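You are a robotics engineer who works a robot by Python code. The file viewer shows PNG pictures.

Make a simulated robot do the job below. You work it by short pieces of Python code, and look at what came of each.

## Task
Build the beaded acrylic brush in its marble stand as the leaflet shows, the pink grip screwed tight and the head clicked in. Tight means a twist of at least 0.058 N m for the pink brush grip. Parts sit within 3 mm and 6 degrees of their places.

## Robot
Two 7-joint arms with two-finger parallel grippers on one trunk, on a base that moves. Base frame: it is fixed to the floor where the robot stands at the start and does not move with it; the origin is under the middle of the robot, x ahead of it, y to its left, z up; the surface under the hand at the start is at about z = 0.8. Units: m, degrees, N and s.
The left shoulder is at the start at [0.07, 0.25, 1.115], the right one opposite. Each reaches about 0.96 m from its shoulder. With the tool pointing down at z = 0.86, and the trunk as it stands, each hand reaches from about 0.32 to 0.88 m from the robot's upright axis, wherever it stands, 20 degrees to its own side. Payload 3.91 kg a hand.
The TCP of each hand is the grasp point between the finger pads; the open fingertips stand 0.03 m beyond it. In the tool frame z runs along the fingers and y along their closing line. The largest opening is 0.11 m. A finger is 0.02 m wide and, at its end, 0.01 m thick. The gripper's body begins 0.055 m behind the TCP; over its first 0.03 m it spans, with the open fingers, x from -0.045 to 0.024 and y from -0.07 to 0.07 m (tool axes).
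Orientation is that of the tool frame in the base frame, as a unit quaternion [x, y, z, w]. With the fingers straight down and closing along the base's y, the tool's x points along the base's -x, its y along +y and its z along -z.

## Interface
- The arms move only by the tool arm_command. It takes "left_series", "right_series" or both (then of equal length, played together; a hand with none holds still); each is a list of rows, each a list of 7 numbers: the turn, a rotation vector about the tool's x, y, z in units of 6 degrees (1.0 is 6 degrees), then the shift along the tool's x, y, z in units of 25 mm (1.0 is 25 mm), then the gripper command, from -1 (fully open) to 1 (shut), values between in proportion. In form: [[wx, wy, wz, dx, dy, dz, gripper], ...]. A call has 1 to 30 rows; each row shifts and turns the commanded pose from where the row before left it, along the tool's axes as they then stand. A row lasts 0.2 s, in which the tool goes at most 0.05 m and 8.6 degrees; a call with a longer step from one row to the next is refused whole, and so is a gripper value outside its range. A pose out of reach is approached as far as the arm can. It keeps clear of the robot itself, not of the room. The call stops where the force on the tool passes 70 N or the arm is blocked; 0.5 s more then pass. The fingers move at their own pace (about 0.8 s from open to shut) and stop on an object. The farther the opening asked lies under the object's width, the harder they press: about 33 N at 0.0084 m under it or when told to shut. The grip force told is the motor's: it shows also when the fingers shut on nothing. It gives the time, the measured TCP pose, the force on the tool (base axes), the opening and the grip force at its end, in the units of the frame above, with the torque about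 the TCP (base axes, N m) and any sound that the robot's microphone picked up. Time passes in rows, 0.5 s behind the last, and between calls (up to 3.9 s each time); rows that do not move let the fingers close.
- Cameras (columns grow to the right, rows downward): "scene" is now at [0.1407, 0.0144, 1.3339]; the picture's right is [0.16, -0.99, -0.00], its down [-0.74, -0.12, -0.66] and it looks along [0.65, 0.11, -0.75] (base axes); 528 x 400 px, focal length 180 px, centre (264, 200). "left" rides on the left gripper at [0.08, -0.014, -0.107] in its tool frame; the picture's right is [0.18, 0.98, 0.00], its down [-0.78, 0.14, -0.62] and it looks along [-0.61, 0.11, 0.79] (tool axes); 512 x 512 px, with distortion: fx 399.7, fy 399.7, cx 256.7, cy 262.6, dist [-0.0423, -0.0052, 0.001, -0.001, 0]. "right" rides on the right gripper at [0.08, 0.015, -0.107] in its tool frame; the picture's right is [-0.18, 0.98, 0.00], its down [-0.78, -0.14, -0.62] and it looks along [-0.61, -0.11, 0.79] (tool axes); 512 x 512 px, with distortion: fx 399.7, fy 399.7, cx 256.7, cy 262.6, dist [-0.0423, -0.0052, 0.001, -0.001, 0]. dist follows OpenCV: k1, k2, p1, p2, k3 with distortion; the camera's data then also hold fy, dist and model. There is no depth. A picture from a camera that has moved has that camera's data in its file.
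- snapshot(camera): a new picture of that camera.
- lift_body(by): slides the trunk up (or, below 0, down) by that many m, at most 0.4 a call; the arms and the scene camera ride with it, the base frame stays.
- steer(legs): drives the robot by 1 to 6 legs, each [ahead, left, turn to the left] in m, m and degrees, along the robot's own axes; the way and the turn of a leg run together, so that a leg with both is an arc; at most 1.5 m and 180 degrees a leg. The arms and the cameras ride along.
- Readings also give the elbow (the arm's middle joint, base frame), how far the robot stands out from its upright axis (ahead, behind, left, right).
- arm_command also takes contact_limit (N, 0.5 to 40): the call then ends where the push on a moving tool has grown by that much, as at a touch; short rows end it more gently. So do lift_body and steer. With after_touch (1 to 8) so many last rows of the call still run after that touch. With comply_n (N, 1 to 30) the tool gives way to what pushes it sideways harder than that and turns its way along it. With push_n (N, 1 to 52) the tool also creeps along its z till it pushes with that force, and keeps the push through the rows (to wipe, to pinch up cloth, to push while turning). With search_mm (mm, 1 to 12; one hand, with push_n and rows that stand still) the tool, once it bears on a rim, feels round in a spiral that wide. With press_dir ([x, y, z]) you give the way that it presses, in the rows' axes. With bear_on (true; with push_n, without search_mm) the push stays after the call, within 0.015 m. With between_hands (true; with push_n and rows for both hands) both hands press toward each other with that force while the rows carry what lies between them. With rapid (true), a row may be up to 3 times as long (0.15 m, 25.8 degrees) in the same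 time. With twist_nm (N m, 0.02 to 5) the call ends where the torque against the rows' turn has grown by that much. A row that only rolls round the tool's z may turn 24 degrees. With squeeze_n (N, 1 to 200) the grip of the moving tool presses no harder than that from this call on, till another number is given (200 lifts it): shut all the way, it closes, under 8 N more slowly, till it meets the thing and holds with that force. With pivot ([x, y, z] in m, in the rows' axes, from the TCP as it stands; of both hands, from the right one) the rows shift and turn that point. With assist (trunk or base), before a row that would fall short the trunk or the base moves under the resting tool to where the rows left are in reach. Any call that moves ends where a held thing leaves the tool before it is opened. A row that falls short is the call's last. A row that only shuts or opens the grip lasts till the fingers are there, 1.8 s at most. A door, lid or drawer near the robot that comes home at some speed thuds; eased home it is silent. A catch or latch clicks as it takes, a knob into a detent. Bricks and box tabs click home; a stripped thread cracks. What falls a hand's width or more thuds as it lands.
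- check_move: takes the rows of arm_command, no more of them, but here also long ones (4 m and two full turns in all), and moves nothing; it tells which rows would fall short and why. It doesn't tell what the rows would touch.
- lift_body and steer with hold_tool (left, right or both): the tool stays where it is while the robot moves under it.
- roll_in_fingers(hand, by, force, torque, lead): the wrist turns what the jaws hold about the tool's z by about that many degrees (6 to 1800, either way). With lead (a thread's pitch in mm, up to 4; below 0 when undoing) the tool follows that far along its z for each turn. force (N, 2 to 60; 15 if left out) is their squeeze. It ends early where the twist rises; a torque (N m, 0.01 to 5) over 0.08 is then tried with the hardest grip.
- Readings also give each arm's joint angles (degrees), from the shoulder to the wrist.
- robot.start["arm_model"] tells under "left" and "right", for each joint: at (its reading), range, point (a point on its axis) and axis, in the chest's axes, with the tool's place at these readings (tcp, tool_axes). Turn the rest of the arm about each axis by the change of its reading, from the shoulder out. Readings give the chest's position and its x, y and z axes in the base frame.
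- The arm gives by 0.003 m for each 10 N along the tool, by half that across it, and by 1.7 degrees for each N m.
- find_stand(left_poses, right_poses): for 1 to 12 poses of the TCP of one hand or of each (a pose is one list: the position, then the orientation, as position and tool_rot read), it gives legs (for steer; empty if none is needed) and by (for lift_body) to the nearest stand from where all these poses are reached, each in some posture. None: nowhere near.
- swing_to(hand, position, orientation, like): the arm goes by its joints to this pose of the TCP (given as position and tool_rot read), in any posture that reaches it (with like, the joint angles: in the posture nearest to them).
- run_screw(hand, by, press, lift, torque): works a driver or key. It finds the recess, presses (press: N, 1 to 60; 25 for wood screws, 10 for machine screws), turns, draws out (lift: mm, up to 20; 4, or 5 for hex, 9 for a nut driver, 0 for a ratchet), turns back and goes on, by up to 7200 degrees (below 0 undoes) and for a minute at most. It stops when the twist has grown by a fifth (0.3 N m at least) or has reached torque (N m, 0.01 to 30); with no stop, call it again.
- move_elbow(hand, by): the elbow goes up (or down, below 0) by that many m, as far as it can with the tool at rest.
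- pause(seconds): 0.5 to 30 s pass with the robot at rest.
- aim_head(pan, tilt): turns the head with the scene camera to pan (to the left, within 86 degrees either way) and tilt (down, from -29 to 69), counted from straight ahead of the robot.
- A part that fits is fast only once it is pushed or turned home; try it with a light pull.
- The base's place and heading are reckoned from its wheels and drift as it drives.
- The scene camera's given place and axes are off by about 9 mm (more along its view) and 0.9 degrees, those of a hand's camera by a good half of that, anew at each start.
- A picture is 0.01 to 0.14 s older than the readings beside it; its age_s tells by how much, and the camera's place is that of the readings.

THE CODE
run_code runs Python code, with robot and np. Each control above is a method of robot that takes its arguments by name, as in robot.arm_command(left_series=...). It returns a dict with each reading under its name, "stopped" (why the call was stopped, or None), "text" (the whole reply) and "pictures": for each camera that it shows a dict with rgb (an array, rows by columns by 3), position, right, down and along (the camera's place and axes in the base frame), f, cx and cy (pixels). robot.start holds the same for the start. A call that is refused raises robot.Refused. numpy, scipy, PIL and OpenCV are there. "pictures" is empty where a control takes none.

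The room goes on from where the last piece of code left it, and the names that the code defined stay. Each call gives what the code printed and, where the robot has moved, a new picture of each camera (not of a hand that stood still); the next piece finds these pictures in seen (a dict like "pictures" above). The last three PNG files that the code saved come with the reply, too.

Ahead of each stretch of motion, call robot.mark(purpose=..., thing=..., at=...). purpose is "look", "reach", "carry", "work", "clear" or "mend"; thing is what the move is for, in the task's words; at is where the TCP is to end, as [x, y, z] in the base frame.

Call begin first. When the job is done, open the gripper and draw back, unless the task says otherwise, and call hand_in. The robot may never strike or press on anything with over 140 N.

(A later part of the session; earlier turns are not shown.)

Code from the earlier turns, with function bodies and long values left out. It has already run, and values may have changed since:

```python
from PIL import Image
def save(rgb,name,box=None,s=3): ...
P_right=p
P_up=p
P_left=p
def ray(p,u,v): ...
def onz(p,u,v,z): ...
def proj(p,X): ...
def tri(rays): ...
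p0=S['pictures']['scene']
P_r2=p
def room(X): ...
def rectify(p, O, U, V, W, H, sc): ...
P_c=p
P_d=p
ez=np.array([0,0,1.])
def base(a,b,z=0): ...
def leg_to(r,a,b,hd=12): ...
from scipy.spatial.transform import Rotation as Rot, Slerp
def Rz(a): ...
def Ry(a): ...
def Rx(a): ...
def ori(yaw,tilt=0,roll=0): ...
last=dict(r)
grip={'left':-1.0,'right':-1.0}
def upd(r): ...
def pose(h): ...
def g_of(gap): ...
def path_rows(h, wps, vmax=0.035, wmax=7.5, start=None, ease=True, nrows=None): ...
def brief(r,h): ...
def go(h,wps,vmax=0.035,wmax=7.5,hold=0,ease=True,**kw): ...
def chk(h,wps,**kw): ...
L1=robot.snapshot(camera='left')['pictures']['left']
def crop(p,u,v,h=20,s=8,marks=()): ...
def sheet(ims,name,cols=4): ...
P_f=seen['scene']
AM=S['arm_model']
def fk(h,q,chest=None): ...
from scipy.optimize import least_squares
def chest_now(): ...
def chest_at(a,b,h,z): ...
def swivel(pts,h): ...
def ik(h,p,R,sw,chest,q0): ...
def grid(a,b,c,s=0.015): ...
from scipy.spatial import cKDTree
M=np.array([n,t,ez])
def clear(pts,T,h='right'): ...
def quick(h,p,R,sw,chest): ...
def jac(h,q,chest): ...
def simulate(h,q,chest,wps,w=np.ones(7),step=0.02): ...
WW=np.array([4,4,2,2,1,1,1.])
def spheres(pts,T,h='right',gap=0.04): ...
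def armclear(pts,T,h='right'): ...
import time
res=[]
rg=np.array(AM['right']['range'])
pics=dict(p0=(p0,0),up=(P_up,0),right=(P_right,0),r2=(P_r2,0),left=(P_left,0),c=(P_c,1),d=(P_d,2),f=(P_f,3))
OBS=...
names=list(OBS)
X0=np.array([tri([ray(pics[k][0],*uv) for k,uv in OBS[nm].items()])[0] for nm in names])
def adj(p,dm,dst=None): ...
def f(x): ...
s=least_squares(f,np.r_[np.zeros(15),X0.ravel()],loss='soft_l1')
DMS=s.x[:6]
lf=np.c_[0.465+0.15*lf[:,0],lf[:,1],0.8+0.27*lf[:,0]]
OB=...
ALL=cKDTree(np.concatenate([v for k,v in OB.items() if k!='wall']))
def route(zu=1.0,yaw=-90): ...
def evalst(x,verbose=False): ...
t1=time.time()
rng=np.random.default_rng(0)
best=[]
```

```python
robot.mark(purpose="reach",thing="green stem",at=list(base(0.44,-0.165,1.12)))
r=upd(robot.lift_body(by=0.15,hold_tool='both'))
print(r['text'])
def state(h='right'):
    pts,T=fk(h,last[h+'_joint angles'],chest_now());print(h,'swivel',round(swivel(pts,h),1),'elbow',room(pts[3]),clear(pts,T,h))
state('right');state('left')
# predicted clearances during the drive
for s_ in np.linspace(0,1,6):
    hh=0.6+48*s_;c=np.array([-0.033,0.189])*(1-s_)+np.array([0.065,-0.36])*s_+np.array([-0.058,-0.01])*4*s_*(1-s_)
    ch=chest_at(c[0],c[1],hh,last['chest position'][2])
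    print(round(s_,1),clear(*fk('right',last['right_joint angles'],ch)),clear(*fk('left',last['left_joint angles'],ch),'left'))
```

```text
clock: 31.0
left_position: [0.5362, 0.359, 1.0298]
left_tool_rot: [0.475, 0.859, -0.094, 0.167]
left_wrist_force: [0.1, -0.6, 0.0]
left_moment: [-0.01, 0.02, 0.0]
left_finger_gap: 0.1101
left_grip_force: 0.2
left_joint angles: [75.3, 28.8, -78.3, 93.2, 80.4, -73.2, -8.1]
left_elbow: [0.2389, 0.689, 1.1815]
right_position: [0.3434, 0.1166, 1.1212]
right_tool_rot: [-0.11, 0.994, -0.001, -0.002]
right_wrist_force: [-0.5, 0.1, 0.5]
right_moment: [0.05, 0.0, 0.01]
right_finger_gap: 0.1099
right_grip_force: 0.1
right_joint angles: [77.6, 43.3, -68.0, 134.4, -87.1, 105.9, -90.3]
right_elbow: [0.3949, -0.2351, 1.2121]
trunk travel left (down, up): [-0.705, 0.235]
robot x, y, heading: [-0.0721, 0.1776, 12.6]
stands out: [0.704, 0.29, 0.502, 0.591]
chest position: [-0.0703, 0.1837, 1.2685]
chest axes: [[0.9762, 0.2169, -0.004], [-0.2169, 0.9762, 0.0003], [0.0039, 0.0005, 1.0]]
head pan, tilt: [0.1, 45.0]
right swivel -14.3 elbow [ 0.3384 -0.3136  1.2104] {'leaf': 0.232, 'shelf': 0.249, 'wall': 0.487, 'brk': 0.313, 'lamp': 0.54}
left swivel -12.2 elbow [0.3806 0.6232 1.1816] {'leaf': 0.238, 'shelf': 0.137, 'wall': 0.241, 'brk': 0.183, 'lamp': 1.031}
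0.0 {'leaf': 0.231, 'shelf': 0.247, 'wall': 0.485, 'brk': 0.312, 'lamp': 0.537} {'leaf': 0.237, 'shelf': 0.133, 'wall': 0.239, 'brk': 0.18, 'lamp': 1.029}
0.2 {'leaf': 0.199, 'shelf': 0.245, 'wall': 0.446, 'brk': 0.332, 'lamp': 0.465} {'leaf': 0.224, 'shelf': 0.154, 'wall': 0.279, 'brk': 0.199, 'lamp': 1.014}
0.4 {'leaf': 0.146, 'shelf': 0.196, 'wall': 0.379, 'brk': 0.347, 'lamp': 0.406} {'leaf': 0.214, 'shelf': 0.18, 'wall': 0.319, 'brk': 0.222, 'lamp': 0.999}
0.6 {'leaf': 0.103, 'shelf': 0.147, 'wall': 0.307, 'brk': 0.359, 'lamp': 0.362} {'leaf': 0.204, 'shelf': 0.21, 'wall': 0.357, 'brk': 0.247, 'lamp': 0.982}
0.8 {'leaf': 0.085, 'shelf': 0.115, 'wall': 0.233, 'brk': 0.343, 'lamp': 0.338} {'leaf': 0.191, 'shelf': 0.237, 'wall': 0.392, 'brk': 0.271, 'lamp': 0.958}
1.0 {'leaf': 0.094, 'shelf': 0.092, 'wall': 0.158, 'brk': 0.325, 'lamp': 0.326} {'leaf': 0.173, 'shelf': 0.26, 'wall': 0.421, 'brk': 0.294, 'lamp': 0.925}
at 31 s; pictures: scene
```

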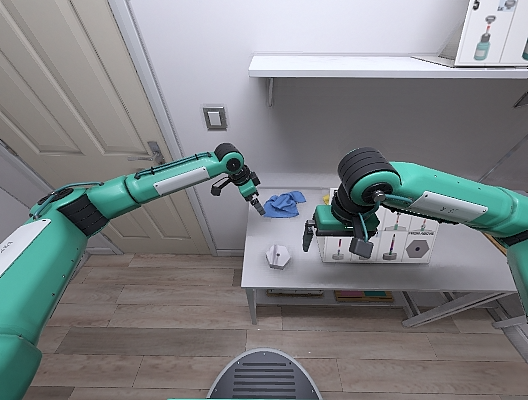

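```python
lg=leg_to(last,0.06,-0.36,12+48);print(lg)
robot.mark(purpose="reach",thing="green stem",at=list(base(0.44,-0.165,1.12)))
r=upd(robot.steer(legs=[lg]))
print(r['text']);x,y,h=last['robot x, y, heading'];print(room(np.array([x,y,0])),h-12)
state('right');state('left')
```

```text
[-0.14458299302537464, -0.5542847856174417, 47.4]
clock: 34.7
left_position: [0.4045, 0.2467, 1.0311]
left_tool_rot: [0.085, 0.978, -0.018, 0.189]
left_wrist_force: [0.2, 0.2, -0.4]
left_moment: [-0.01, -0.02, -0.01]
left_finger_gap: 0.1101
left_grip_force: 0.0
left_joint angles: [75.4, 28.8, -78.3, 93.3, 80.4, -73.3, -8.1]
left_elbow: [-0.034, 0.2504, 1.1793]
right_position: [0.4564, -0.0565, 1.1217]
right_tool_rot: [-0.504, 0.864, -0.001, 0.0]
right_wrist_force: [-0.1, 0.0, -0.6]
right_moment: [-0.01, 0.01, -0.03]
right_finger_gap: 0.1099
right_grip_force: 0.1
right_joint angles: [77.7, 43.3, -67.9, 134.4, -87.0, 106.0, -90.2]
right_elbow: [0.7544, -0.2553, 1.2097]
trunk travel left (down, up): [-0.703, 0.237]
robot x, y, heading: [0.1266, -0.3258, 60.6]
stands out: [0.704, 0.29, 0.501, 0.591]
chest position: [0.1303, -0.3186, 1.2671]
chest axes: [[0.4926, 0.8703, -0.0039], [-0.8703, 0.4926, 0.0007], [0.0025, 0.003, 1.0]]
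head pan, tilt: [0.1, 45.0]
[ 0.0561 -0.345   0.    ] 48.6
right swivel -14.4 elbow [ 0.6856 -0.4047  1.2094] {'leaf': 0.091, 'shelf': 0.096, 'wall': 0.163, 'brk': 0.341, 'lamp': 0.342}
left swivel -12.1 elbow [0.0181 0.254  1.181 ] {'leaf': 0.186, 'shelf': 0.264, 'wall': 0.425, 'brk': 0.298, 'lamp': 0.941}
at 35 s; pictures: scene, right, left
```

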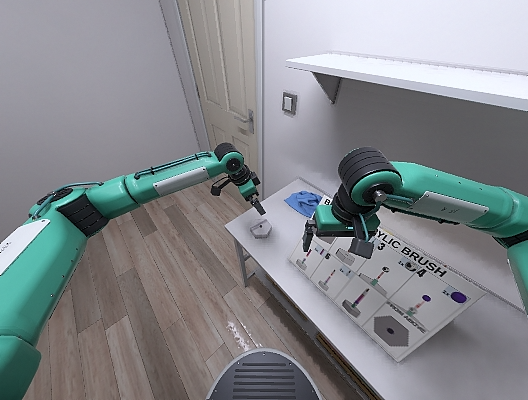

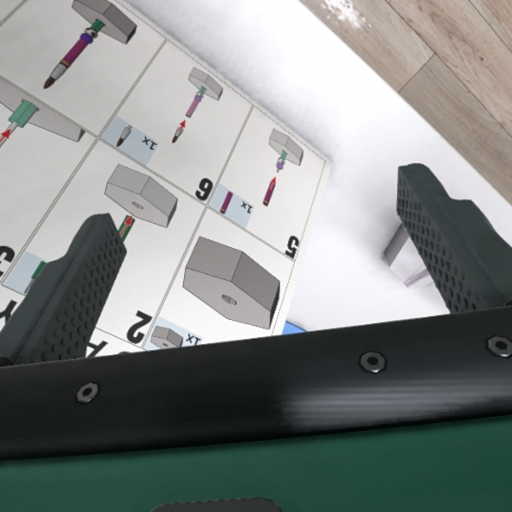

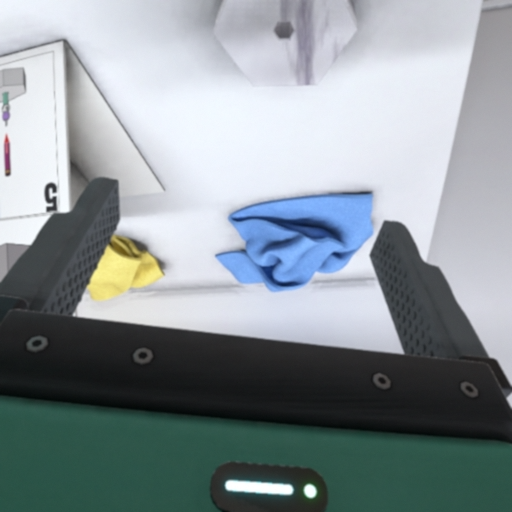

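```python
L2=seen['left'];R2=seen['right'];P_g=seen['scene'];Pg=adj(P_g,DMS)
for nm,p,u,v,z in[('hole L',L2,283.5,30,0.835),('hole S',Pg,261,226.5,0.835),('leafBL L',L2,65,39,0.8),('leafBL R',R2,331,163,0.8),('leafBL S',Pg,289,260,0.8),('leafBR S',Pg,399,363,0.8),('leafTR S',Pg,487,293,1.067),('baseback L',L2,165,191,0.8),('FL S',Pg,224,224,0.8),('BL S',Pg,299,179,0.8),('BL L',L2,425,282,0.8),('shelfL',Pg,286,66,1.38)]:
    print(nm,room(onz(p,u,v,z)))
sheet([crop(L2,283.5,30,15,10,[(283.5,30)]),crop(P_g,261,226.5,15,10,[(261,226.5)]),crop(P_g,487,293,15,10,[(487,293)]),crop(P_g,399,363,15,10,[(399,363)]),crop(P_g,286,66,15,10,[(286,66)]),crop(P_g,224,224,15,10,[(224,224)])],'a.png',3)
im=Image.fromarray(R2['rgb']).rotate(150,Image.BICUBIC,expand=True);im=im.resize((im.width*3,im.height*3),Image.LANCZOS).crop((700,700,2000,1900));im.save('b.png')
```

```text
hole L [0.4801 0.1553 0.835 ]
hole S [0.4725 0.1498 0.835 ]
leafBL L [ 0.4734 -0.021   0.8   ]
leafBL R [ 0.4671 -0.0167  0.8   ]
leafBL S [ 0.4662 -0.0306  0.8   ]
leafBR S [ 0.4745 -0.4461  0.8   ]
leafTR S [ 0.6155 -0.4371  1.067 ]
baseback L [ 0.6614 -0.0158  0.8   ]
FL S [0.3666 0.2959 0.8   ]
BL S [0.8937 0.2879 0.8   ]
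BL L [0.918  0.3043 0.8   ]
shelfL [0.6764 0.2592 1.38  ]
at 35 s; pictures: a.png, b.png
```

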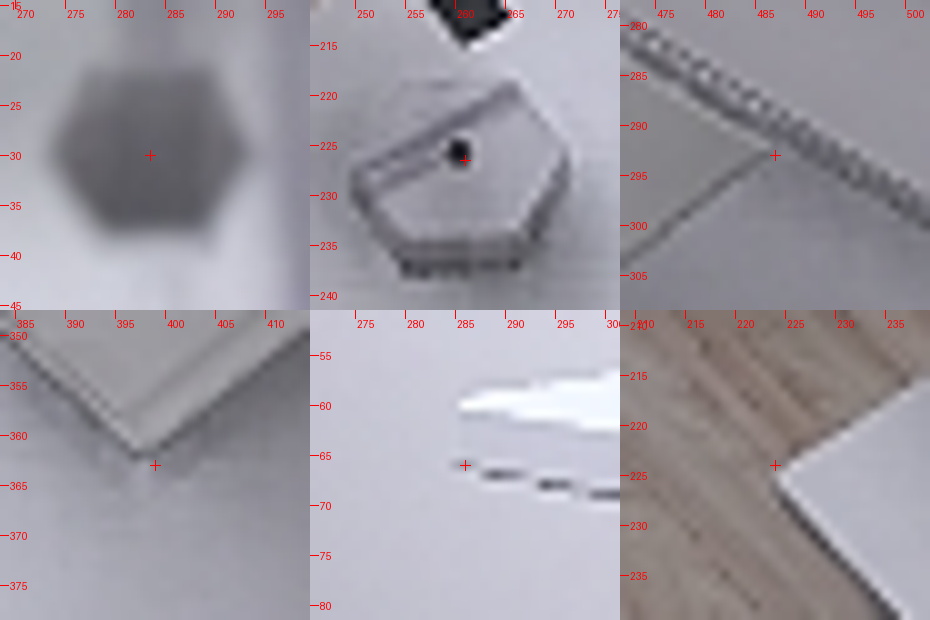

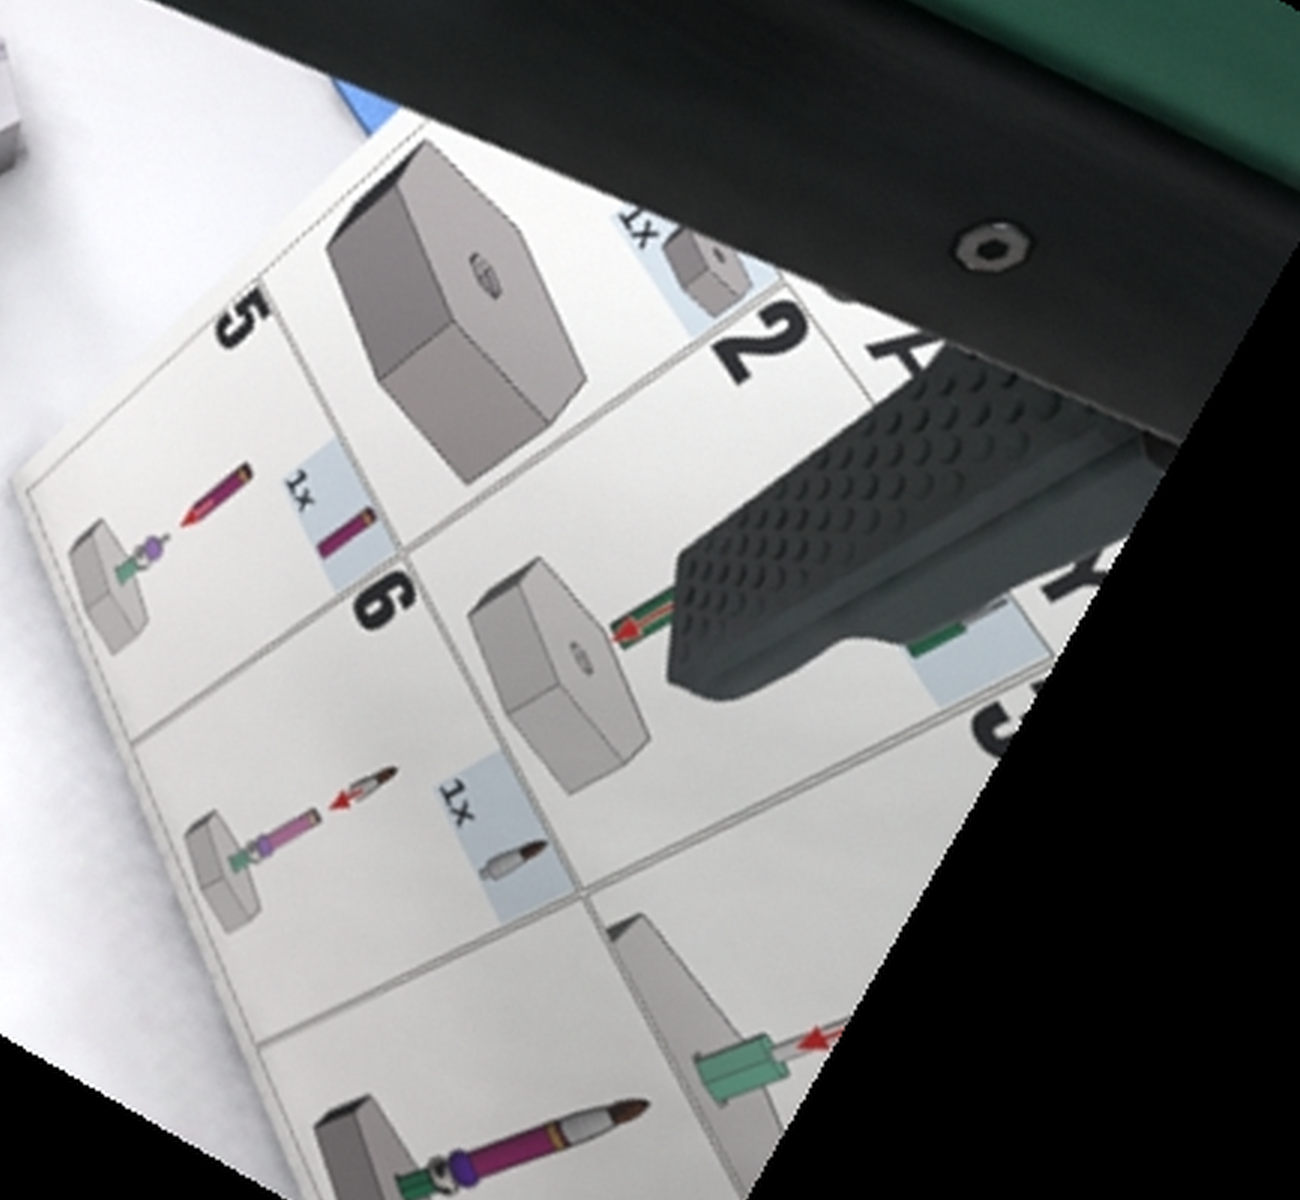

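```python
OB['leaf']=OB['leaf']+[0,0.008,0]
TR={k:cKDTree(v) for k,v in OB.items()}
ALL=cKDTree(np.concatenate([v for k,v in OB.items() if k!='wall']))
V=np.array([room(onz(L2,u,v,0.835)) for u,v in[(213,31),(252,86),(317,86),(357,29)]]);print(V,np.linalg.norm(np.diff(V,axis=0),axis=1),np.degrees(np.arctan2(*np.diff(V,axis=0)[:,1::-1].T)),np.linalg.norm(V[0]-V[3]))
def sim(h,wps,step=0.05,q=None,gap=0.04):
    ch=chest_now();o=simulate(h,last[h+'_joint angles'] if q is None else q,ch,wps,WW,step)
    for x in o:
        pts,T=fk(h,x[0],ch);s=spheres(pts,T,h,gap);c=s[:,:3]@M.T
        d={k:round(float((tr.query(c)[0]-s[:,3]).min()),3) for k,tr in TR.items()}
        print(np.round(room(pts[7]),2),np.round(x[0]),round(swivel(pts,h)),np.round(room(pts[3]),2),'arm',round(armclear(pts,T,h),3),d)
    return o[-1][0]
HOLE=base(0.479,0.154,0.835)
dl=Rz(12-32)@np.array([1,0,0])
LP=(HOLE-0.13*dl+ez*0.135,ori(-32,50))
sim('left',[LP],gap=0.11)
WR=[(base(0.45,0.03,1.08),ori(-30)),(base(0.51,0.13,1.03),ori(-90))]
q=sim('right',WR,gap=0.07)
chk('left',[LP]);chk('right',WR)
```

```text
[[0.4723 0.1086 0.835 ]
 [0.5182 0.125  0.835 ]
 [0.5261 0.173  0.835 ]
 [0.4874 0.2027 0.835 ]] [0.0487 0.0487 0.0488] [ 19.6104  80.6743 142.4719] 0.09527243580909985
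[0.44 0.17 1.02] [ 74.  32. -78.  95.  82. -69. -12.] -12 [-0.01  0.26  1.17] arm 0.29 {'leaf': 0.175, 'shelf': 0.29, 'wall': 0.423, 'brk': 0.324, 'lamp': 0.953}
[0.42 0.18 1.02] [ 72.  35. -78.  95.  84. -64. -17.] -11 [-0.03  0.26  1.17] arm 0.312 {'leaf': 0.186, 'shelf': 0.316, 'wall': 0.432, 'brk': 0.35, 'lamp': 0.953}
[0.41 0.19 1.01] [ 70.  38. -78.  96.  87. -59. -22.] -11 [-0.05  0.26  1.16] arm 0.33 {'leaf': 0.197, 'shelf': 0.341, 'wall': 0.441, 'brk': 0.377, 'lamp': 0.953}
[0.4  0.19 1.  ] [ 68.  41. -77.  96.  91. -55. -29.] -10 [-0.07  0.26  1.16] arm 0.347 {'leaf': 0.208, 'shelf': 0.366, 'wall': 0.45, 'brk': 0.404, 'lamp': 0.953}
[0.39 0.2  0.99] [ 66.  43. -77.  95.  96. -52. -36.] -10 [-0.09  0.26  1.15] arm 0.364 {'leaf': 0.219, 'shelf': 0.392, 'wall': 0.459, 'brk': 0.429, 'lamp': 0.953}
[0.38 0.21 0.98] [ 64.  45. -77.  94. 102. -49. -44.] -9 [-0.11  0.26  1.14] arm 0.38 {'leaf': 0.23, 'shelf': 0.415, 'wall': 0.468, 'brk': 0.45, 'lamp': 0.953}
[0.37 0.22 0.97] [ 62.  47. -76.  92. 109. -47. -54.] -8 [-0.12  0.25  1.14] arm 0.395 {'leaf': 0.241, 'shelf': 0.434, 'wall': 0.477, 'brk': 0.47, 'lamp': 0.953}
[ 0.43 -0.14  1.12] [ 78.  42. -69. 133. -88. 106. -86.] -14 [ 0.68 -0.4   1.21] arm 0.09 {'leaf': 0.09, 'shelf': 0.098, 'wall': 0.164, 'brk': 0.349, 'lamp': 0.348}
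[ 0.44 -0.13  1.12] [ 78.  41. -69. 131. -89. 106. -83.] -14 [ 0.68 -0.39  1.21] arm 0.089 {'leaf': 0.089, 'shelf': 0.099, 'wall': 0.165, 'brk': 0.353, 'lamp': 0.354}
[ 0.44 -0.12  1.12] [ 78.  40. -70. 130. -89. 105. -79.] -14 [ 0.68 -0.38  1.21] arm 0.088 {'leaf': 0.088, 'shelf': 0.101, 'wall': 0.167, 'brk': 0.346, 'lamp': 0.359}
[ 0.44 -0.11  1.11] [ 78.  39. -70. 128. -90. 105. -75.] -14 [ 0.68 -0.38  1.21] arm 0.087 {'leaf': 0.087, 'shelf': 0.103, 'wall': 0.168, 'brk': 0.338, 'lamp': 0.365}
[ 0.44 -0.1   1.11] [ 78.  38. -71. 126. -91. 105. -71.] -14 [ 0.68 -0.37  1.2 ] arm 0.085 {'leaf': 0.085, 'shelf': 0.104, 'wall': 0.17, 'brk': 0.33, 'lamp': 0.37}
[ 0.44 -0.09  1.11] [ 78.  37. -71. 125. -92. 105. -68.] -14 [ 0.68 -0.36  1.2 ] arm 0.084 {'leaf': 0.084, 'shelf': 0.105, 'wall': 0.172, 'brk': 0.323, 'lamp': 0.376}
[ 0.44 -0.08  1.11] [ 78.  36. -72. 123. -92. 105. -64.] -14 [ 0.67 -0.35  1.2 ] arm 0.083 {'leaf': 0.083, 'shelf': 0.107, 'wall': 0.174, 'brk': 0.316, 'lamp': 0.381}
[ 0.44 -0.07  1.1 ] [ 78.  35. -72. 121. -93. 104. -60.] -14 [ 0.67 -0.35  1.2 ] arm 0.082 {'leaf': 0.082, 'shelf': 0.108, 'wall': 0.176, 'brk': 0.308, 'lamp': 0.385}
[ 0.44 -0.06  1.1 ] [ 78.  34. -73. 120. -94. 104. -57.] -14 [ 0.67 -0.34  1.2 ] arm 0.081 {'leaf': 0.081, 'shelf': 0.11, 'wall': 0.178, 'brk': 0.301, 'lamp': 0.39}
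[ 0.44 -0.05  1.1 ] [ 78.  33. -73. 118. -94. 104. -53.] -14 [ 0.67 -0.33  1.2 ] arm 0.08 {'leaf': 0.08, 'shelf': 0.112, 'wall': 0.18, 'brk': 0.295, 'lamp': 0.395}
[ 0.44 -0.04  1.1 ] [ 78.  32. -73. 116. -95. 104. -49.] -14 [ 0.67 -0.33  1.2 ] arm 0.079 {'leaf': 0.079, 'shelf': 0.113, 'wall': 0.183, 'brk': 0.288, 'lamp': 0.399}
[ 0.44 -0.03  1.09] [ 78.  30. -74. 114. -95. 104. -46.] -14 [ 0.66 -0.32  1.2 ] arm 0.078 {'leaf': 0.078, 'shelf': 0.115, 'wall': 0.185, 'brk': 0.282, 'lamp': 0.403}
[ 0.45 -0.02  1.09] [ 78.  29. -74. 113. -96. 103. -42.] -14 [ 0.66 -0.31  1.2 ] arm 0.078 {'leaf': 0.078, 'shelf': 0.116, 'wall': 0.188, 'brk': 0.275, 'lamp': 0.407}
[ 0.45 -0.01  1.09] [ 78.  28. -74. 111. -96. 103. -39.] -14 [ 0.66 -0.3   1.2 ] arm 0.077 {'leaf': 0.077, 'shelf': 0.118, 'wall': 0.191, 'brk': 0.269, 'lamp': 0.411}
[ 0.45 -0.    1.09] [ 78.  27. -74. 109. -97. 103. -35.] -15 [ 0.65 -0.3   1.2 ] arm 0.076 {'leaf': 0.076, 'shelf': 0.12, 'wall': 0.194, 'brk': 0.264, 'lamp': 0.415}
[0.45 0.01 1.08] [ 78.  26. -75. 107. -97. 103. -32.] -15 [ 0.65 -0.29  1.2 ] arm 0.075 {'leaf': 0.075, 'shelf': 0.122, 'wall': 0.197, 'brk': 0.258, 'lamp': 0.419}
[0.45 0.02 1.08] [ 78.  25. -75. 105. -98. 102. -28.] -15 [ 0.65 -0.28  1.2 ] arm 0.073 {'leaf': 0.073, 'shelf': 0.123, 'wall': 0.201, 'brk': 0.253, 'lamp': 0.422}
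[0.45 0.03 1.08] [ 78.  24. -75. 103. -98. 102. -25.] -15 [ 0.64 -0.28  1.2 ] arm 0.072 {'leaf': 0.072, 'shelf': 0.124, 'wall': 0.204, 'brk': 0.248, 'lamp': 0.426}
[0.45 0.04 1.08] [ 78.  24. -75. 102. -99. 102. -21.] -15 [ 0.64 -0.27  1.19] arm 0.071 {'leaf': 0.071, 'shelf': 0.126, 'wall': 0.206, 'brk': 0.242, 'lamp': 0.427}
[0.46 0.04 1.07] [ 78.  23. -76. 100. -99. 101. -18.] -15 [ 0.64 -0.27  1.19] arm 0.069 {'leaf': 0.069, 'shelf': 0.127, 'wall': 0.208, 'brk': 0.237, 'lamp': 0.429}
[0.46 0.05 1.07] [  78.   22.  -76.   98. -100.  101.  -15.] -15 [ 0.64 -0.27  1.19] arm 0.068 {'leaf': 0.068, 'shelf': 0.129, 'wall': 0.21, 'brk': 0.232, 'lamp': 0.43}
[0.47 0.06 1.07] [  78.   22.  -76.   97. -100.  101.  -12.] -15 [ 0.64 -0.26  1.19] arm 0.066 {'leaf': 0.066, 'shelf': 0.13, 'wall': 0.211, 'brk': 0.226, 'lamp': 0.431}
[0.47 0.07 1.06] [  78.   21.  -76.   95. -101.  100.   -9.] -15 [ 0.63 -0.26  1.19] arm 0.065 {'leaf': 0.065, 'shelf': 0.132, 'wall': 0.214, 'brk': 0.222, 'lamp': 0.433}
[0.48 0.07 1.06] [  78.   21.  -76.   93. -101.  100.   -6.] -15 [ 0.63 -0.26  1.19] arm 0.064 {'leaf': 0.064, 'shelf': 0.133, 'wall': 0.216, 'brk': 0.217, 'lamp': 0.434}
[0.48 0.08 1.06] [  77.   20.  -76.   91. -102.   99.   -3.] -15 [ 0.63 -0.25  1.19] arm 0.063 {'leaf': 0.063, 'shelf': 0.134, 'wall': 0.218, 'brk': 0.212, 'lamp': 0.436}
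[0.48 0.09 1.05] [  77.   19.  -76.   89. -102.   99.    0.] -15 [ 0.63 -0.25  1.19] arm 0.061 {'leaf': 0.061, 'shelf': 0.136, 'wall': 0.221, 'brk': 0.208, 'lamp': 0.437}
[0.49 0.09 1.05] [  77.   19.  -77.   88. -103.   99.    3.] -15 [ 0.62 -0.25  1.19] arm 0.06 {'leaf': 0.06, 'shelf': 0.138, 'wall': 0.223, 'brk': 0.204, 'lamp': 0.439}
[0.49 0.1  1.04] [  77.   18.  -77.   86. -103.   98.    6.] -15 [ 0.62 -0.24  1.19] arm 0.059 {'leaf': 0.059, 'shelf': 0.139, 'wall': 0.226, 'brk': 0.2, 'lamp': 0.44}
[0.5  0.11 1.04] [  77.   17.  -77.   84. -103.   98.   10.] -15 [ 0.62 -0.24  1.19] arm 0.058 {'leaf': 0.058, 'shelf': 0.14, 'wall': 0.229, 'brk': 0.197, 'lamp': 0.442}
[0.5  0.12 1.04] [  77.   17.  -77.   82. -104.   97.   13.] -15 [ 0.62 -0.23  1.18] arm 0.057 {'leaf': 0.057, 'shelf': 0.141, 'wall': 0.232, 'brk': 0.194, 'lamp': 0.443}
[0.51 0.12 1.03] [  77.   16.  -77.   80. -104.   97.   16.] -15 [ 0.61 -0.23  1.18] arm 0.057 {'leaf': 0.057, 'shelf': 0.143, 'wall': 0.236, 'brk': 0.191, 'lamp': 0.444}
[0.51 0.13 1.03] [  77.   15.  -77.   77. -105.   96.   19.] -15 [ 0.61 -0.23  1.18] arm 0.056 {'leaf': 0.056, 'shelf': 0.145, 'wall': 0.239, 'brk': 0.188, 'lamp': 0.446}
every row is in reach
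right hand would fall short: row 14, 15, 16, 17, 18, 19, 20 (row 14: the arm would meet the other arm; short by 0.01 m and 5.0 degrees; another posture of the arm reaches the last pose; with assist the robot looks for a place from which the rows are in reach)
at 35 s; pictures: scene
```

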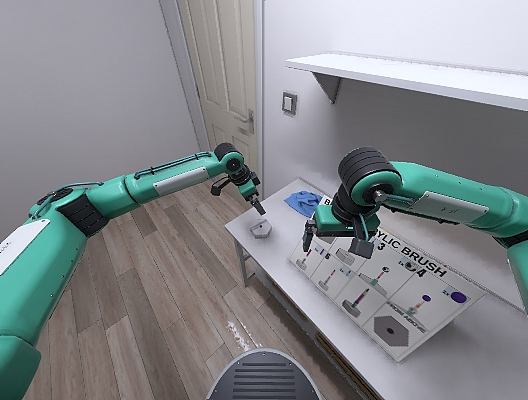

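```python
def both_rows(WL,WR_,vmax=0.035,wmax=7.5,nl=None):
    b=path_rows('right',WR_,vmax,wmax)
    a=path_rows('left',WL,vmax,wmax,nrows=nl)
    N=max(len(a),len(b))
    a+=[[0,0,0,0,0,0,a[-1][6]]]*(N-len(a));b+=[[0,0,0,0,0,0,b[-1][6]]]*(N-len(b))
    return a,b
dl=Rz(12-39)@np.array([1,0,0])
for dd in(0.12,0.14,0.16):
    LP=(HOLE-dd*dl+ez*0.125,ori(-39,50))
    a,b=both_rows([LP],[(base(0.45,0.03,1.08),ori(-30)),(HOLE+ez*0.19,ori(-99),0.5),(HOLE+ez*0.033,ori(-99),0.5)])
    print(dd,len(a),robot.check_move(left_series=a,right_series=b)['text'])
```

```text
0.12 26 every row is in reach
0.14 26 every row is in reach
0.16 26 every row is in reach
at 35 s; pictures: scene
```

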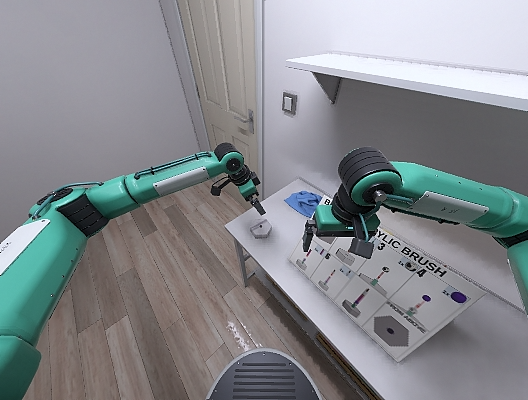

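```python
LP=(HOLE-0.13*dl+ez*0.125,ori(-39,50))
WR=[(base(0.44,0.02,1.09),ori(-30)),(base(0.495,0.14,1.04),ori(-99),g_of(0.05))]
a,b=both_rows([LP],WR)
print(robot.check_move(left_series=a,right_series=b)['text'])
robot.mark(purpose="reach",thing="green stem",at=list(WR[-1][0]))
r=upd(robot.arm_command(left_series=a,right_series=b));grip['right']=b[-1][6]
brief(r,'left');brief(r,'right');state('right')
```

```text
every row is in reach
left stopped: None | room [0.3798 0.2364 0.9603] | zaxis [ 0.5969 -0.4818 -0.6415] yaxis [0.6294 0.7771 0.002 ] | F [0.8, -0.7, -0.1] M [0.02, -0.04, 0.02] gap 0.1101 gf 0.1 
  joints [55.3, 40.9, -63.6, 84.4, 106.9, -59.8, -62.3] elbow [-0.0925  0.2379  1.0991]
   left joints allow a turn about the tool's z of [110.0, -260.0]
   right joints allow a turn about the tool's z of [150.0, -200.0]
right stopped: None | room [0.4943 0.1385 1.039 ] | zaxis [ 0.0039 -0.0022 -1.    ] yaxis [ 0.987  -0.1607  0.0042] | F [0.6, 1.1, 0.1] M [0.01, 0.05, 0.0] gap 0.0501 gf 0.1 
  joints [80.0, 14.0, -80.3, 77.9, -101.4, 94.9, 30.3] elbow [ 0.6045 -0.2169  1.2038]
   left joints allow a turn about the tool's z of [110.0, -260.0]
   right joints allow a turn about the tool's z of [150.0, -200.0]
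right swivel -11.6 elbow [ 0.6067 -0.2161  1.2049] {'leaf': 0.078, 'shelf': 0.124, 'wall': 0.241, 'brk': 0.194, 'lamp': 0.448}
at 40 s; pictures: scene, right, left
```

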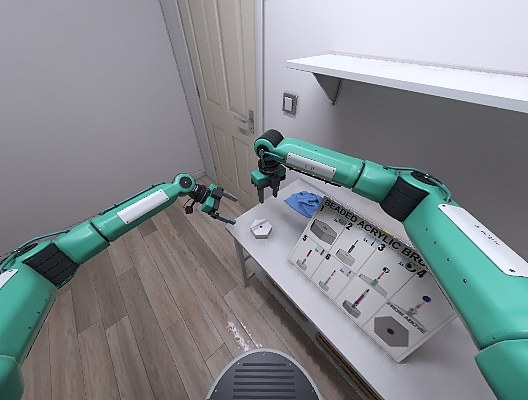

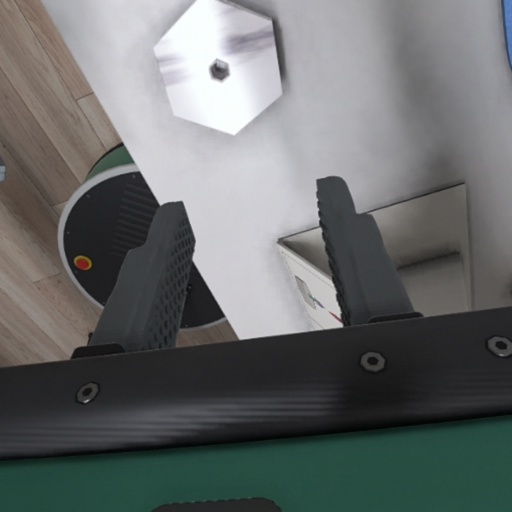

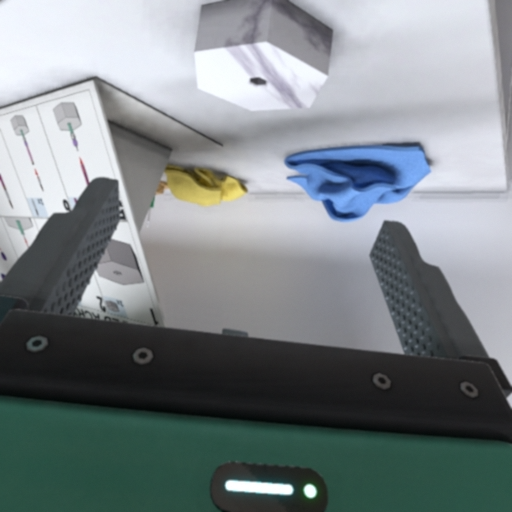

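```python
R3=seen['right'];L3=seen['left'];R3pose=pose('right');L3pose=pose('left')
ch=chest_now()
def rt(zu): return [(base(*v),ori(-90)) for v in[(0.69,0.1,zu),(0.76,-0.02,zu),(0.76,-0.25,zu),(0.75,-0.34,0.92),(0.745,-0.34,0.84),(0.745,-0.44,0.84),(0.8,-0.46,0.87),(0.8,-0.33,0.87)]]
pp,RR=fk('right',last['right_joint angles'],ch)
for sw in(-5,0,5,8,12,16):
    q,e=ik('right',pp[-1],RR,sw,ch,np.array(last['right_joint angles']))
    el=fk('right',q,ch)[0][3]
    o2=simulate('right',q,ch,[(HOLE+ez*0.033,ori(-99))],WW,0.06)
    s=''
    for zu in(0.96,0.99):
        o=simulate('right',q,ch,rt(zu),WW,0.06)
        s+=' | '+str([round(armclear(*fk('right',x[0],ch))*1000) for x in o if x[1]])
    print(sw,round(el[2]-pp[3][2],3),'standlow',round(armclear(*fk('right',o2[-1][0],ch))*1000),s)
```

```text
-5 0.026 standlow 39  | [65, 91, 83, 76, 50, 58, 67, 87] | [86, 96, 78, 76, 50, 58, 67, 86]
0 0.045 standlow 47  | [69, 90, 72, 71, 52, 58, 67, 82] | [91, 80, 67, 71, 52, 58, 67, 82]
5 0.065 standlow 53  | [72, 75, 61, 65, 52, 58, 67, 73] | [77, 65, 55, 65, 52, 58, 67, 73]
8 0.077 standlow 57  | [74, 66, 54, 61, 52, 58, 67, 67] | [68, 56, 48, 62, 52, 58, 67, 67]
12 0.092 standlow 61  | [71, 54, 44, 56, 52, 58, 67, 59] | [56, 43, 39, 56, 52, 58, 67, 59]
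16 0.108 standlow 66  | [60, 41, 33, 50, 52, 58, 67, 49] | [46, 30, 28, 51, 52, 58, 67, 49]
at 40 s; pictures: none, as the robot has not moved
```

```python
robot.mark(purpose="reach",thing="green stem",at=list(base(0.76,-0.02,0.98)))
r=upd(robot.move_elbow(hand='right',by=0.055));brief(r,'right');state('right')
WR=[(base(0.66,0.115,0.99),ori(-95)),(base(0.735,0.07,0.98),ori(-92)),(base(0.76,-0.03,0.98),ori(-90))]
q=sim('right',WR,0.08)
chk('right',WR)
```

```text
right stopped: None | room [0.4942 0.1386 1.0388] | zaxis [ 0.0039 -0.0022 -1.    ] yaxis [ 0.987  -0.1607  0.0042] | F [-0.1, -0.8, -1.3] M [0.0, 0.01, 0.01] gap 0.0501 gf 0.1 
  joints [88.0, 14.4, -92.8, 77.8, -91.6, 86.3, 31.2] elbow [ 0.6129 -0.2178  1.2569]
right swivel 1.5 elbow [ 0.6106 -0.214   1.2578] {'leaf': 0.131, 'shelf': 0.073, 'wall': 0.238, 'brk': 0.194, 'lamp': 0.449}
[0.55 0.13 1.03] [ 87.  18. -94.  74. -92.  85.  23.] 2 [ 0.62 -0.23  1.25] arm 0.075 {'leaf': 0.104, 'shelf': 0.075, 'wall': 0.225, 'brk': 0.164, 'lamp': 0.444}
[0.6  0.12 1.01] [ 86.  20. -95.  68. -91.  83.  14.] 3 [ 0.63 -0.24  1.24] arm 0.081 {'leaf': 0.094, 'shelf': 0.081, 'wall': 0.218, 'brk': 0.147, 'lamp': 0.44}
[0.66 0.11 0.99] [ 85.  20. -95.  61. -91.  81.   4.] 4 [ 0.63 -0.25  1.24] arm 0.086 {'leaf': 0.086, 'shelf': 0.087, 'wall': 0.168, 'brk': 0.134, 'lamp': 0.437}
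[0.7  0.09 0.99] [ 85.  24. -96.  59. -90.  81.  -2.] 4 [ 0.64 -0.27  1.23] arm 0.087 {'leaf': 0.075, 'shelf': 0.087, 'wall': 0.13, 'brk': 0.127, 'lamp': 0.43}
[0.73 0.07 0.98] [ 84.  26. -96.  57. -90.  80.  -8.] 5 [ 0.65 -0.29  1.23] arm 0.088 {'leaf': 0.076, 'shelf': 0.088, 'wall': 0.093, 'brk': 0.125, 'lamp': 0.422}
[0.75 0.02 0.98] [ 84.  34. -96.  66. -90.  79.  -8.] 6 [ 0.67 -0.34  1.24] arm 0.082 {'leaf': 0.06, 'shelf': 0.082, 'wall': 0.08, 'brk': 0.154, 'lamp': 0.392}
[ 0.76 -0.03  0.98] [ 85.  41. -97.  74. -91.  79.  -9.] 6 [ 0.68 -0.39  1.24] arm 0.077 {'leaf': 0.068, 'shelf': 0.077, 'wall': 0.067, 'brk': 0.189, 'lamp': 0.357}
every row is in reach
at 41 s; pictures: scene
```

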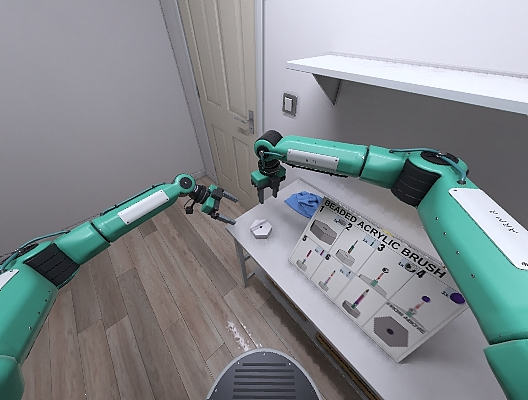

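```python
robot.mark(purpose="reach",thing="green stem",at=list(WR[-1][0]))
r=go('right',WR,vmax=0.03);state('right')
```

```text
right stopped: None | room [ 0.7599 -0.0281  0.9811] | zaxis [-0.005   0.0062 -1.    ] yaxis [ 1.      0.0003 -0.005 ] | F [1.1, 1.1, 0.3] M [-0.01, -0.06, 0.02] gap 0.0501 gf 0.0 
  joints [82.7, 41.9, -92.9, 74.6, -93.0, 80.6, -8.5] elbow [ 0.6799 -0.3907  1.2304]
   right joints allow a turn about the tool's z of [180.0, -160.0]
right swivel 3.1 elbow [ 0.6848 -0.3917  1.2312] {'leaf': 0.065, 'shelf': 0.086, 'wall': 0.07, 'brk': 0.191, 'lamp': 0.352}
at 45 s; pictures: scene, right
```

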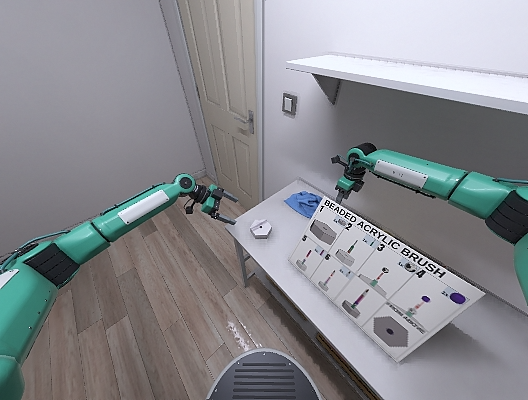

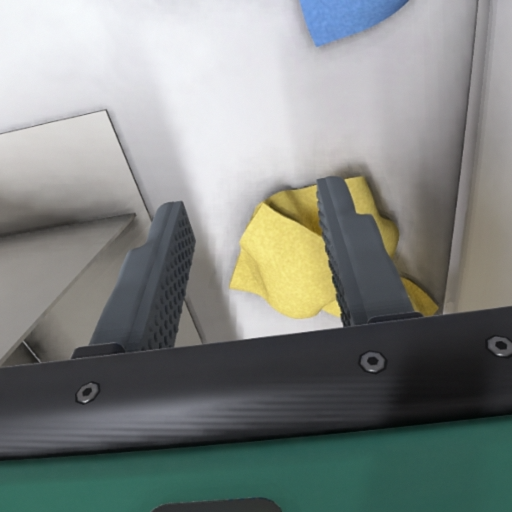

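```python
R4=seen['right']
for nm,(u,v,z) in dict(baseback=(107,109,0.8),fin=(135,214,0.803),tableback=(478,10,0.8),tableback2=(444,300,0.8)).items(): print(nm,room(onz(R4,u,v,z)))
WR=[(base(0.77,-0.26,0.985),ori(-90))]
q=sim('right',WR,0.08)
robot.mark(purpose="reach",thing="green stem",at=list(WR[-1][0]))
r=go('right',WR,vmax=0.03);state('right')
R5=robot.snapshot(camera='right')['pictures']['right'];R5pose=pose('right')
save(R5['rgb'],'a.png',(100,50,420,350),4)
```

```text
baseback [ 0.6542 -0.0151  0.8   ]
fin [ 0.6446 -0.0995  0.803 ]
tableback [0.9066 0.0034 0.8   ]
tableback2 [ 0.909  -0.2479  0.8   ]
[ 0.76 -0.11  0.98] [ 83.  53. -94.  86. -94.  80.  -8.] 4 [ 0.69 -0.47  1.24] arm 0.08 {'leaf': 0.069, 'shelf': 0.08, 'wall': 0.065, 'brk': 0.25, 'lamp': 0.286}
[ 0.77 -0.18  0.98] [ 82.  63. -94.  94. -94.  79. -10.] 5 [ 0.68 -0.54  1.24] arm 0.074 {'leaf': 0.073, 'shelf': 0.074, 'wall': 0.061, 'brk': 0.207, 'lamp': 0.214}
[ 0.77 -0.26  0.99] [ 82.  73. -95. 100. -94.  78. -14.] 7 [ 0.66 -0.61  1.25] arm 0.069 {'leaf': 0.077, 'shelf': 0.069, 'wall': 0.058, 'brk': 0.152, 'lamp': 0.147}
right stopped: None | room [ 0.7717 -0.2615  0.9851] | zaxis [-0.0018 -0.0041 -1.    ] yaxis [ 1.      0.0031 -0.0019] | F [0.0, 0.6, 0.5] M [0.0, -0.01, 0.0] gap 0.0501 gf 0.1 
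  joints [80.8, 73.6, -93.3, 100.3, -94.9, 78.6, -14.3] elbow [ 0.6613 -0.6097  1.2487]
   right joints allow a turn about the tool's z of [180.0, -150.0]
right swivel 6.2 elbow [ 0.6619 -0.6102  1.252 ] {'leaf': 0.078, 'shelf': 0.069, 'wall': 0.057, 'brk': 0.149, 'lamp': 0.143}
at 48 s; pictures: scene, right, a.png
```

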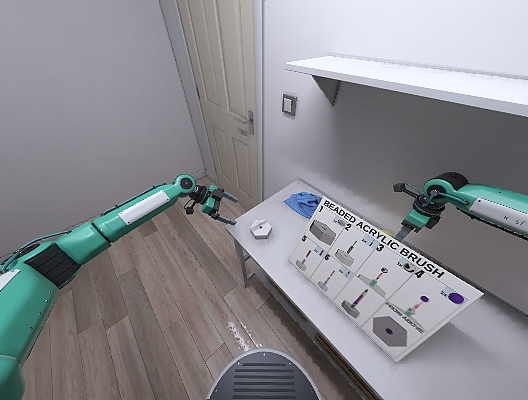

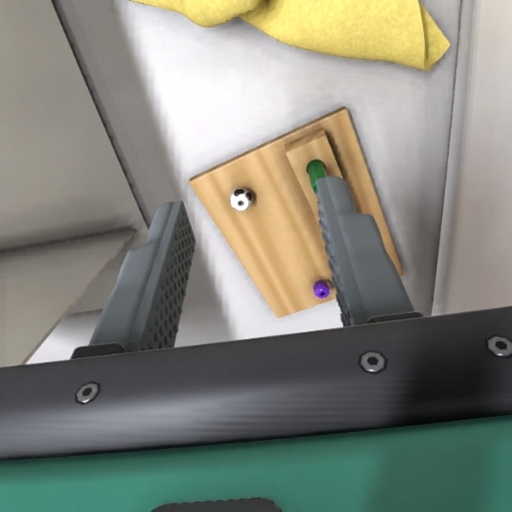

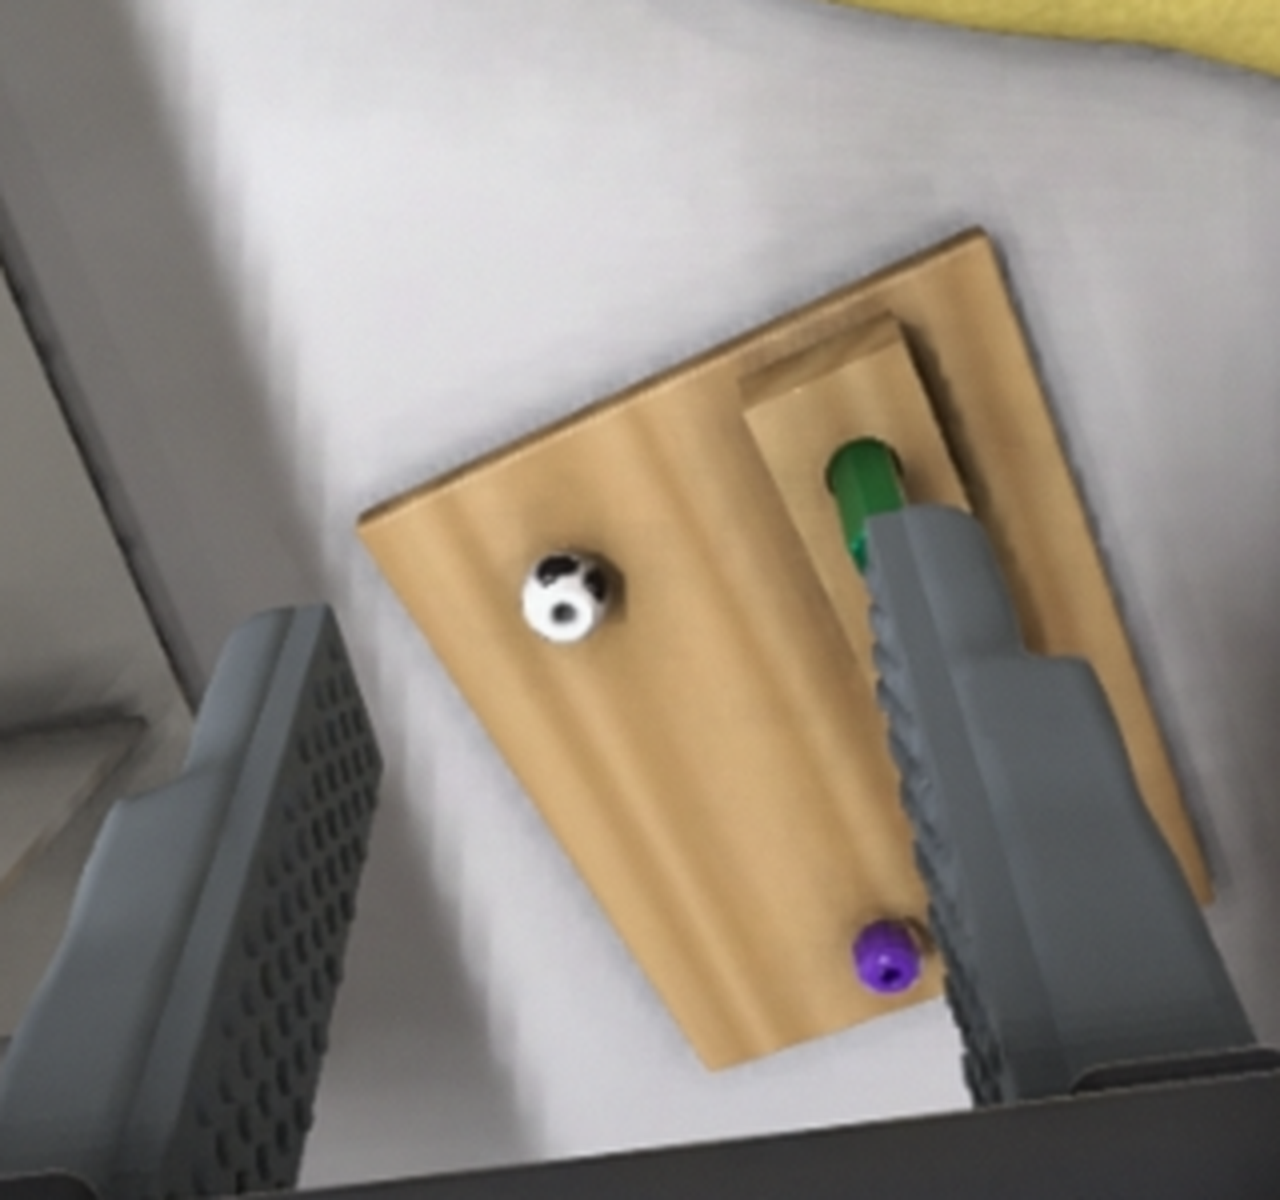

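```python
for nm,(u,v,z) in dict(c1=(190,181,0.806),c2=(346,109,0.806),c3=(278,317,0.806),c4=(403,274,0.806),silver=(241,199,0.814),purple=(321.5,289,0.814),stemhole=(315.5,169,0.825),blk1=(286,152.5,0.825),blk2=(325.5,134,0.825),blkb=(323,128,0.806)).items(): print(nm,room(onz(R5,u,v,z)))
print(room(tri([ray(R5,241,199),ray(L1,180.5,313)])[0]))
save(L3['rgb'][::-1,::-1],'a.png',(320,270,400,360),12)
```

```text
c1 [ 0.709  -0.3126  0.806 ]
c2 [ 0.8327 -0.2781  0.806 ]
c3 [ 0.7548 -0.4756  0.806 ]
c4 [ 0.8787 -0.4401  0.806 ]
silver [ 0.7464 -0.3313  0.814 ]
purple [ 0.8012 -0.4378  0.814 ]
stemhole [ 0.8058 -0.3109  0.825 ]
blk1 [ 0.7866 -0.2947  0.825 ]
blk2 [ 0.815  -0.2863  0.825 ]
blkb [ 0.8156 -0.2889  0.806 ]
[ 0.7457 -0.3311  0.8154]
at 48 s; pictures: a.png
```

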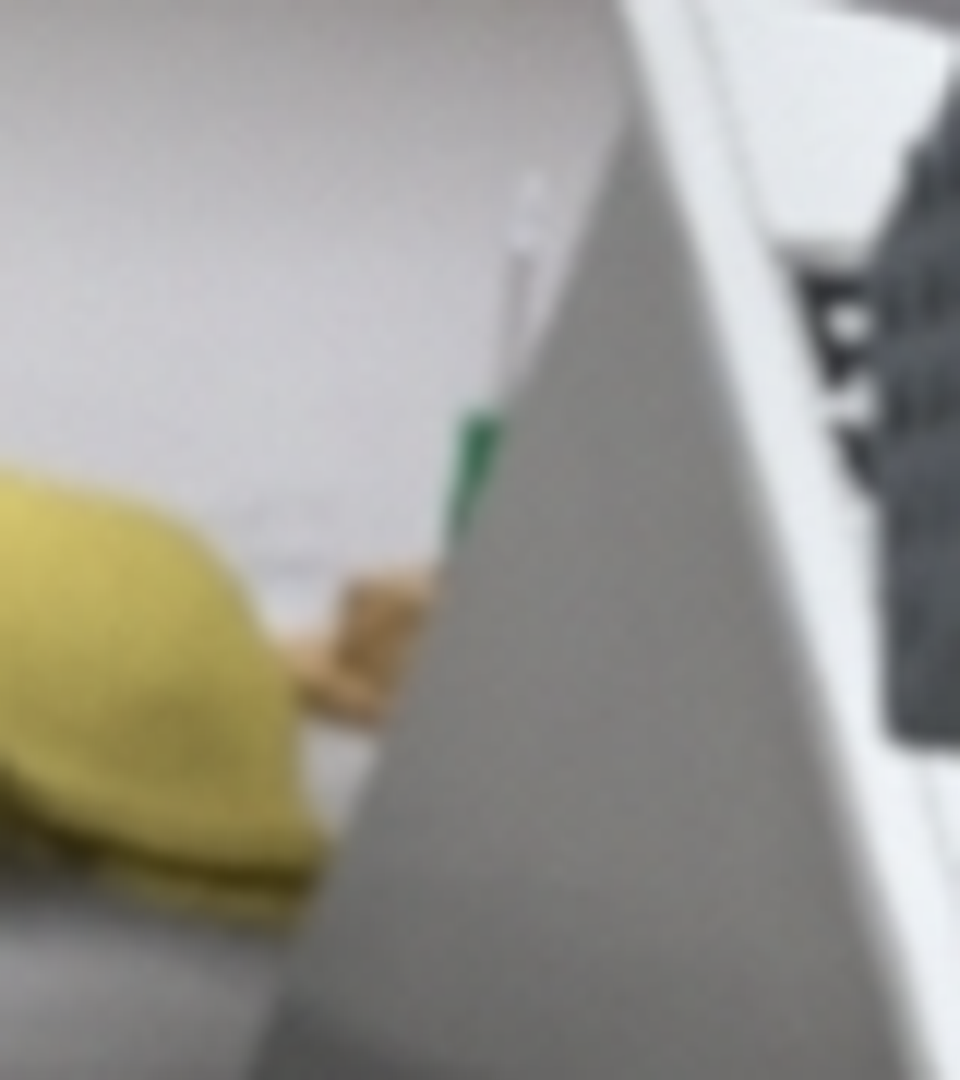

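```python
def zon(p,u,v,X):
    o,d=ray(p,u,v);s=((X-o)[:2]@d[:2])/(d[:2]@d[:2]);Y=o+s*d;return Y[2],np.cross(d[:2]/np.linalg.norm(d[:2]),(X-o)[:2])
ST=base(0.8058,-0.3109,0.825)
print(zon(L3,147.3,226.9,ST),zon(L3,151.5,207,ST),zon(L3,158,193.5,ST),zon(L3,163,182,base(0.8327,-0.2781,0.8)))
WR=[(base(0.80,-0.292,0.962),ori(-82))]
q=sim('right',WR,0.08,gap=0.05)
robot.mark(purpose="reach",thing="green stem",at=list(WR[-1][0]))
r=go('right',WR,vmax=0.02);state('right')
R6=robot.snapshot(camera='right')['pictures']['right'];R6pose=pose('right')
save(R6['rgb'],'a.png',(160,70,360,350),5)
```

```text
(np.float64(0.8944593043959795), array(-0.0063)) (np.float64(0.8538173409939401), array(-0.0085)) (np.float64(0.824795545541988), array(-0.017)) (np.float64(0.8012935740139991), array(0.0187))
[ 0.79 -0.28  0.97] [ 80.  74. -94.  98. -95.  77. -21.] 8 [ 0.66 -0.62  1.25] arm 0.07 {'leaf': 0.086, 'shelf': 0.07, 'wall': 0.042, 'brk': 0.146, 'lamp': 0.138}
[ 0.8  -0.29  0.96] [ 79.  75. -95.  96. -94.  75. -28.] 9 [ 0.66 -0.62  1.25] arm 0.071 {'leaf': 0.096, 'shelf': 0.071, 'wall': 0.026, 'brk': 0.144, 'lamp': 0.134}
right stopped: None | room [ 0.8017 -0.2916  0.9623] | zaxis [-0.0028  0.0001 -1.    ] yaxis [ 0.9911  0.1328 -0.0028] | F [-0.5, -0.3, 0.0] M [0.01, 0.01, 0.01] gap 0.0501 gf 0.1 
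  joints [78.3, 75.6, -93.6, 95.9, -94.4, 75.2, -28.2] elbow [ 0.6525 -0.6223  1.2503]
   right joints allow a turn about the tool's z of [200.0, -140.0]
right swivel 8.4 elbow [ 0.6559 -0.6237  1.2489] {'leaf': 0.096, 'shelf': 0.072, 'wall': 0.026, 'brk': 0.142, 'lamp': 0.13}
at 49 s; pictures: scene, right, a.png
```

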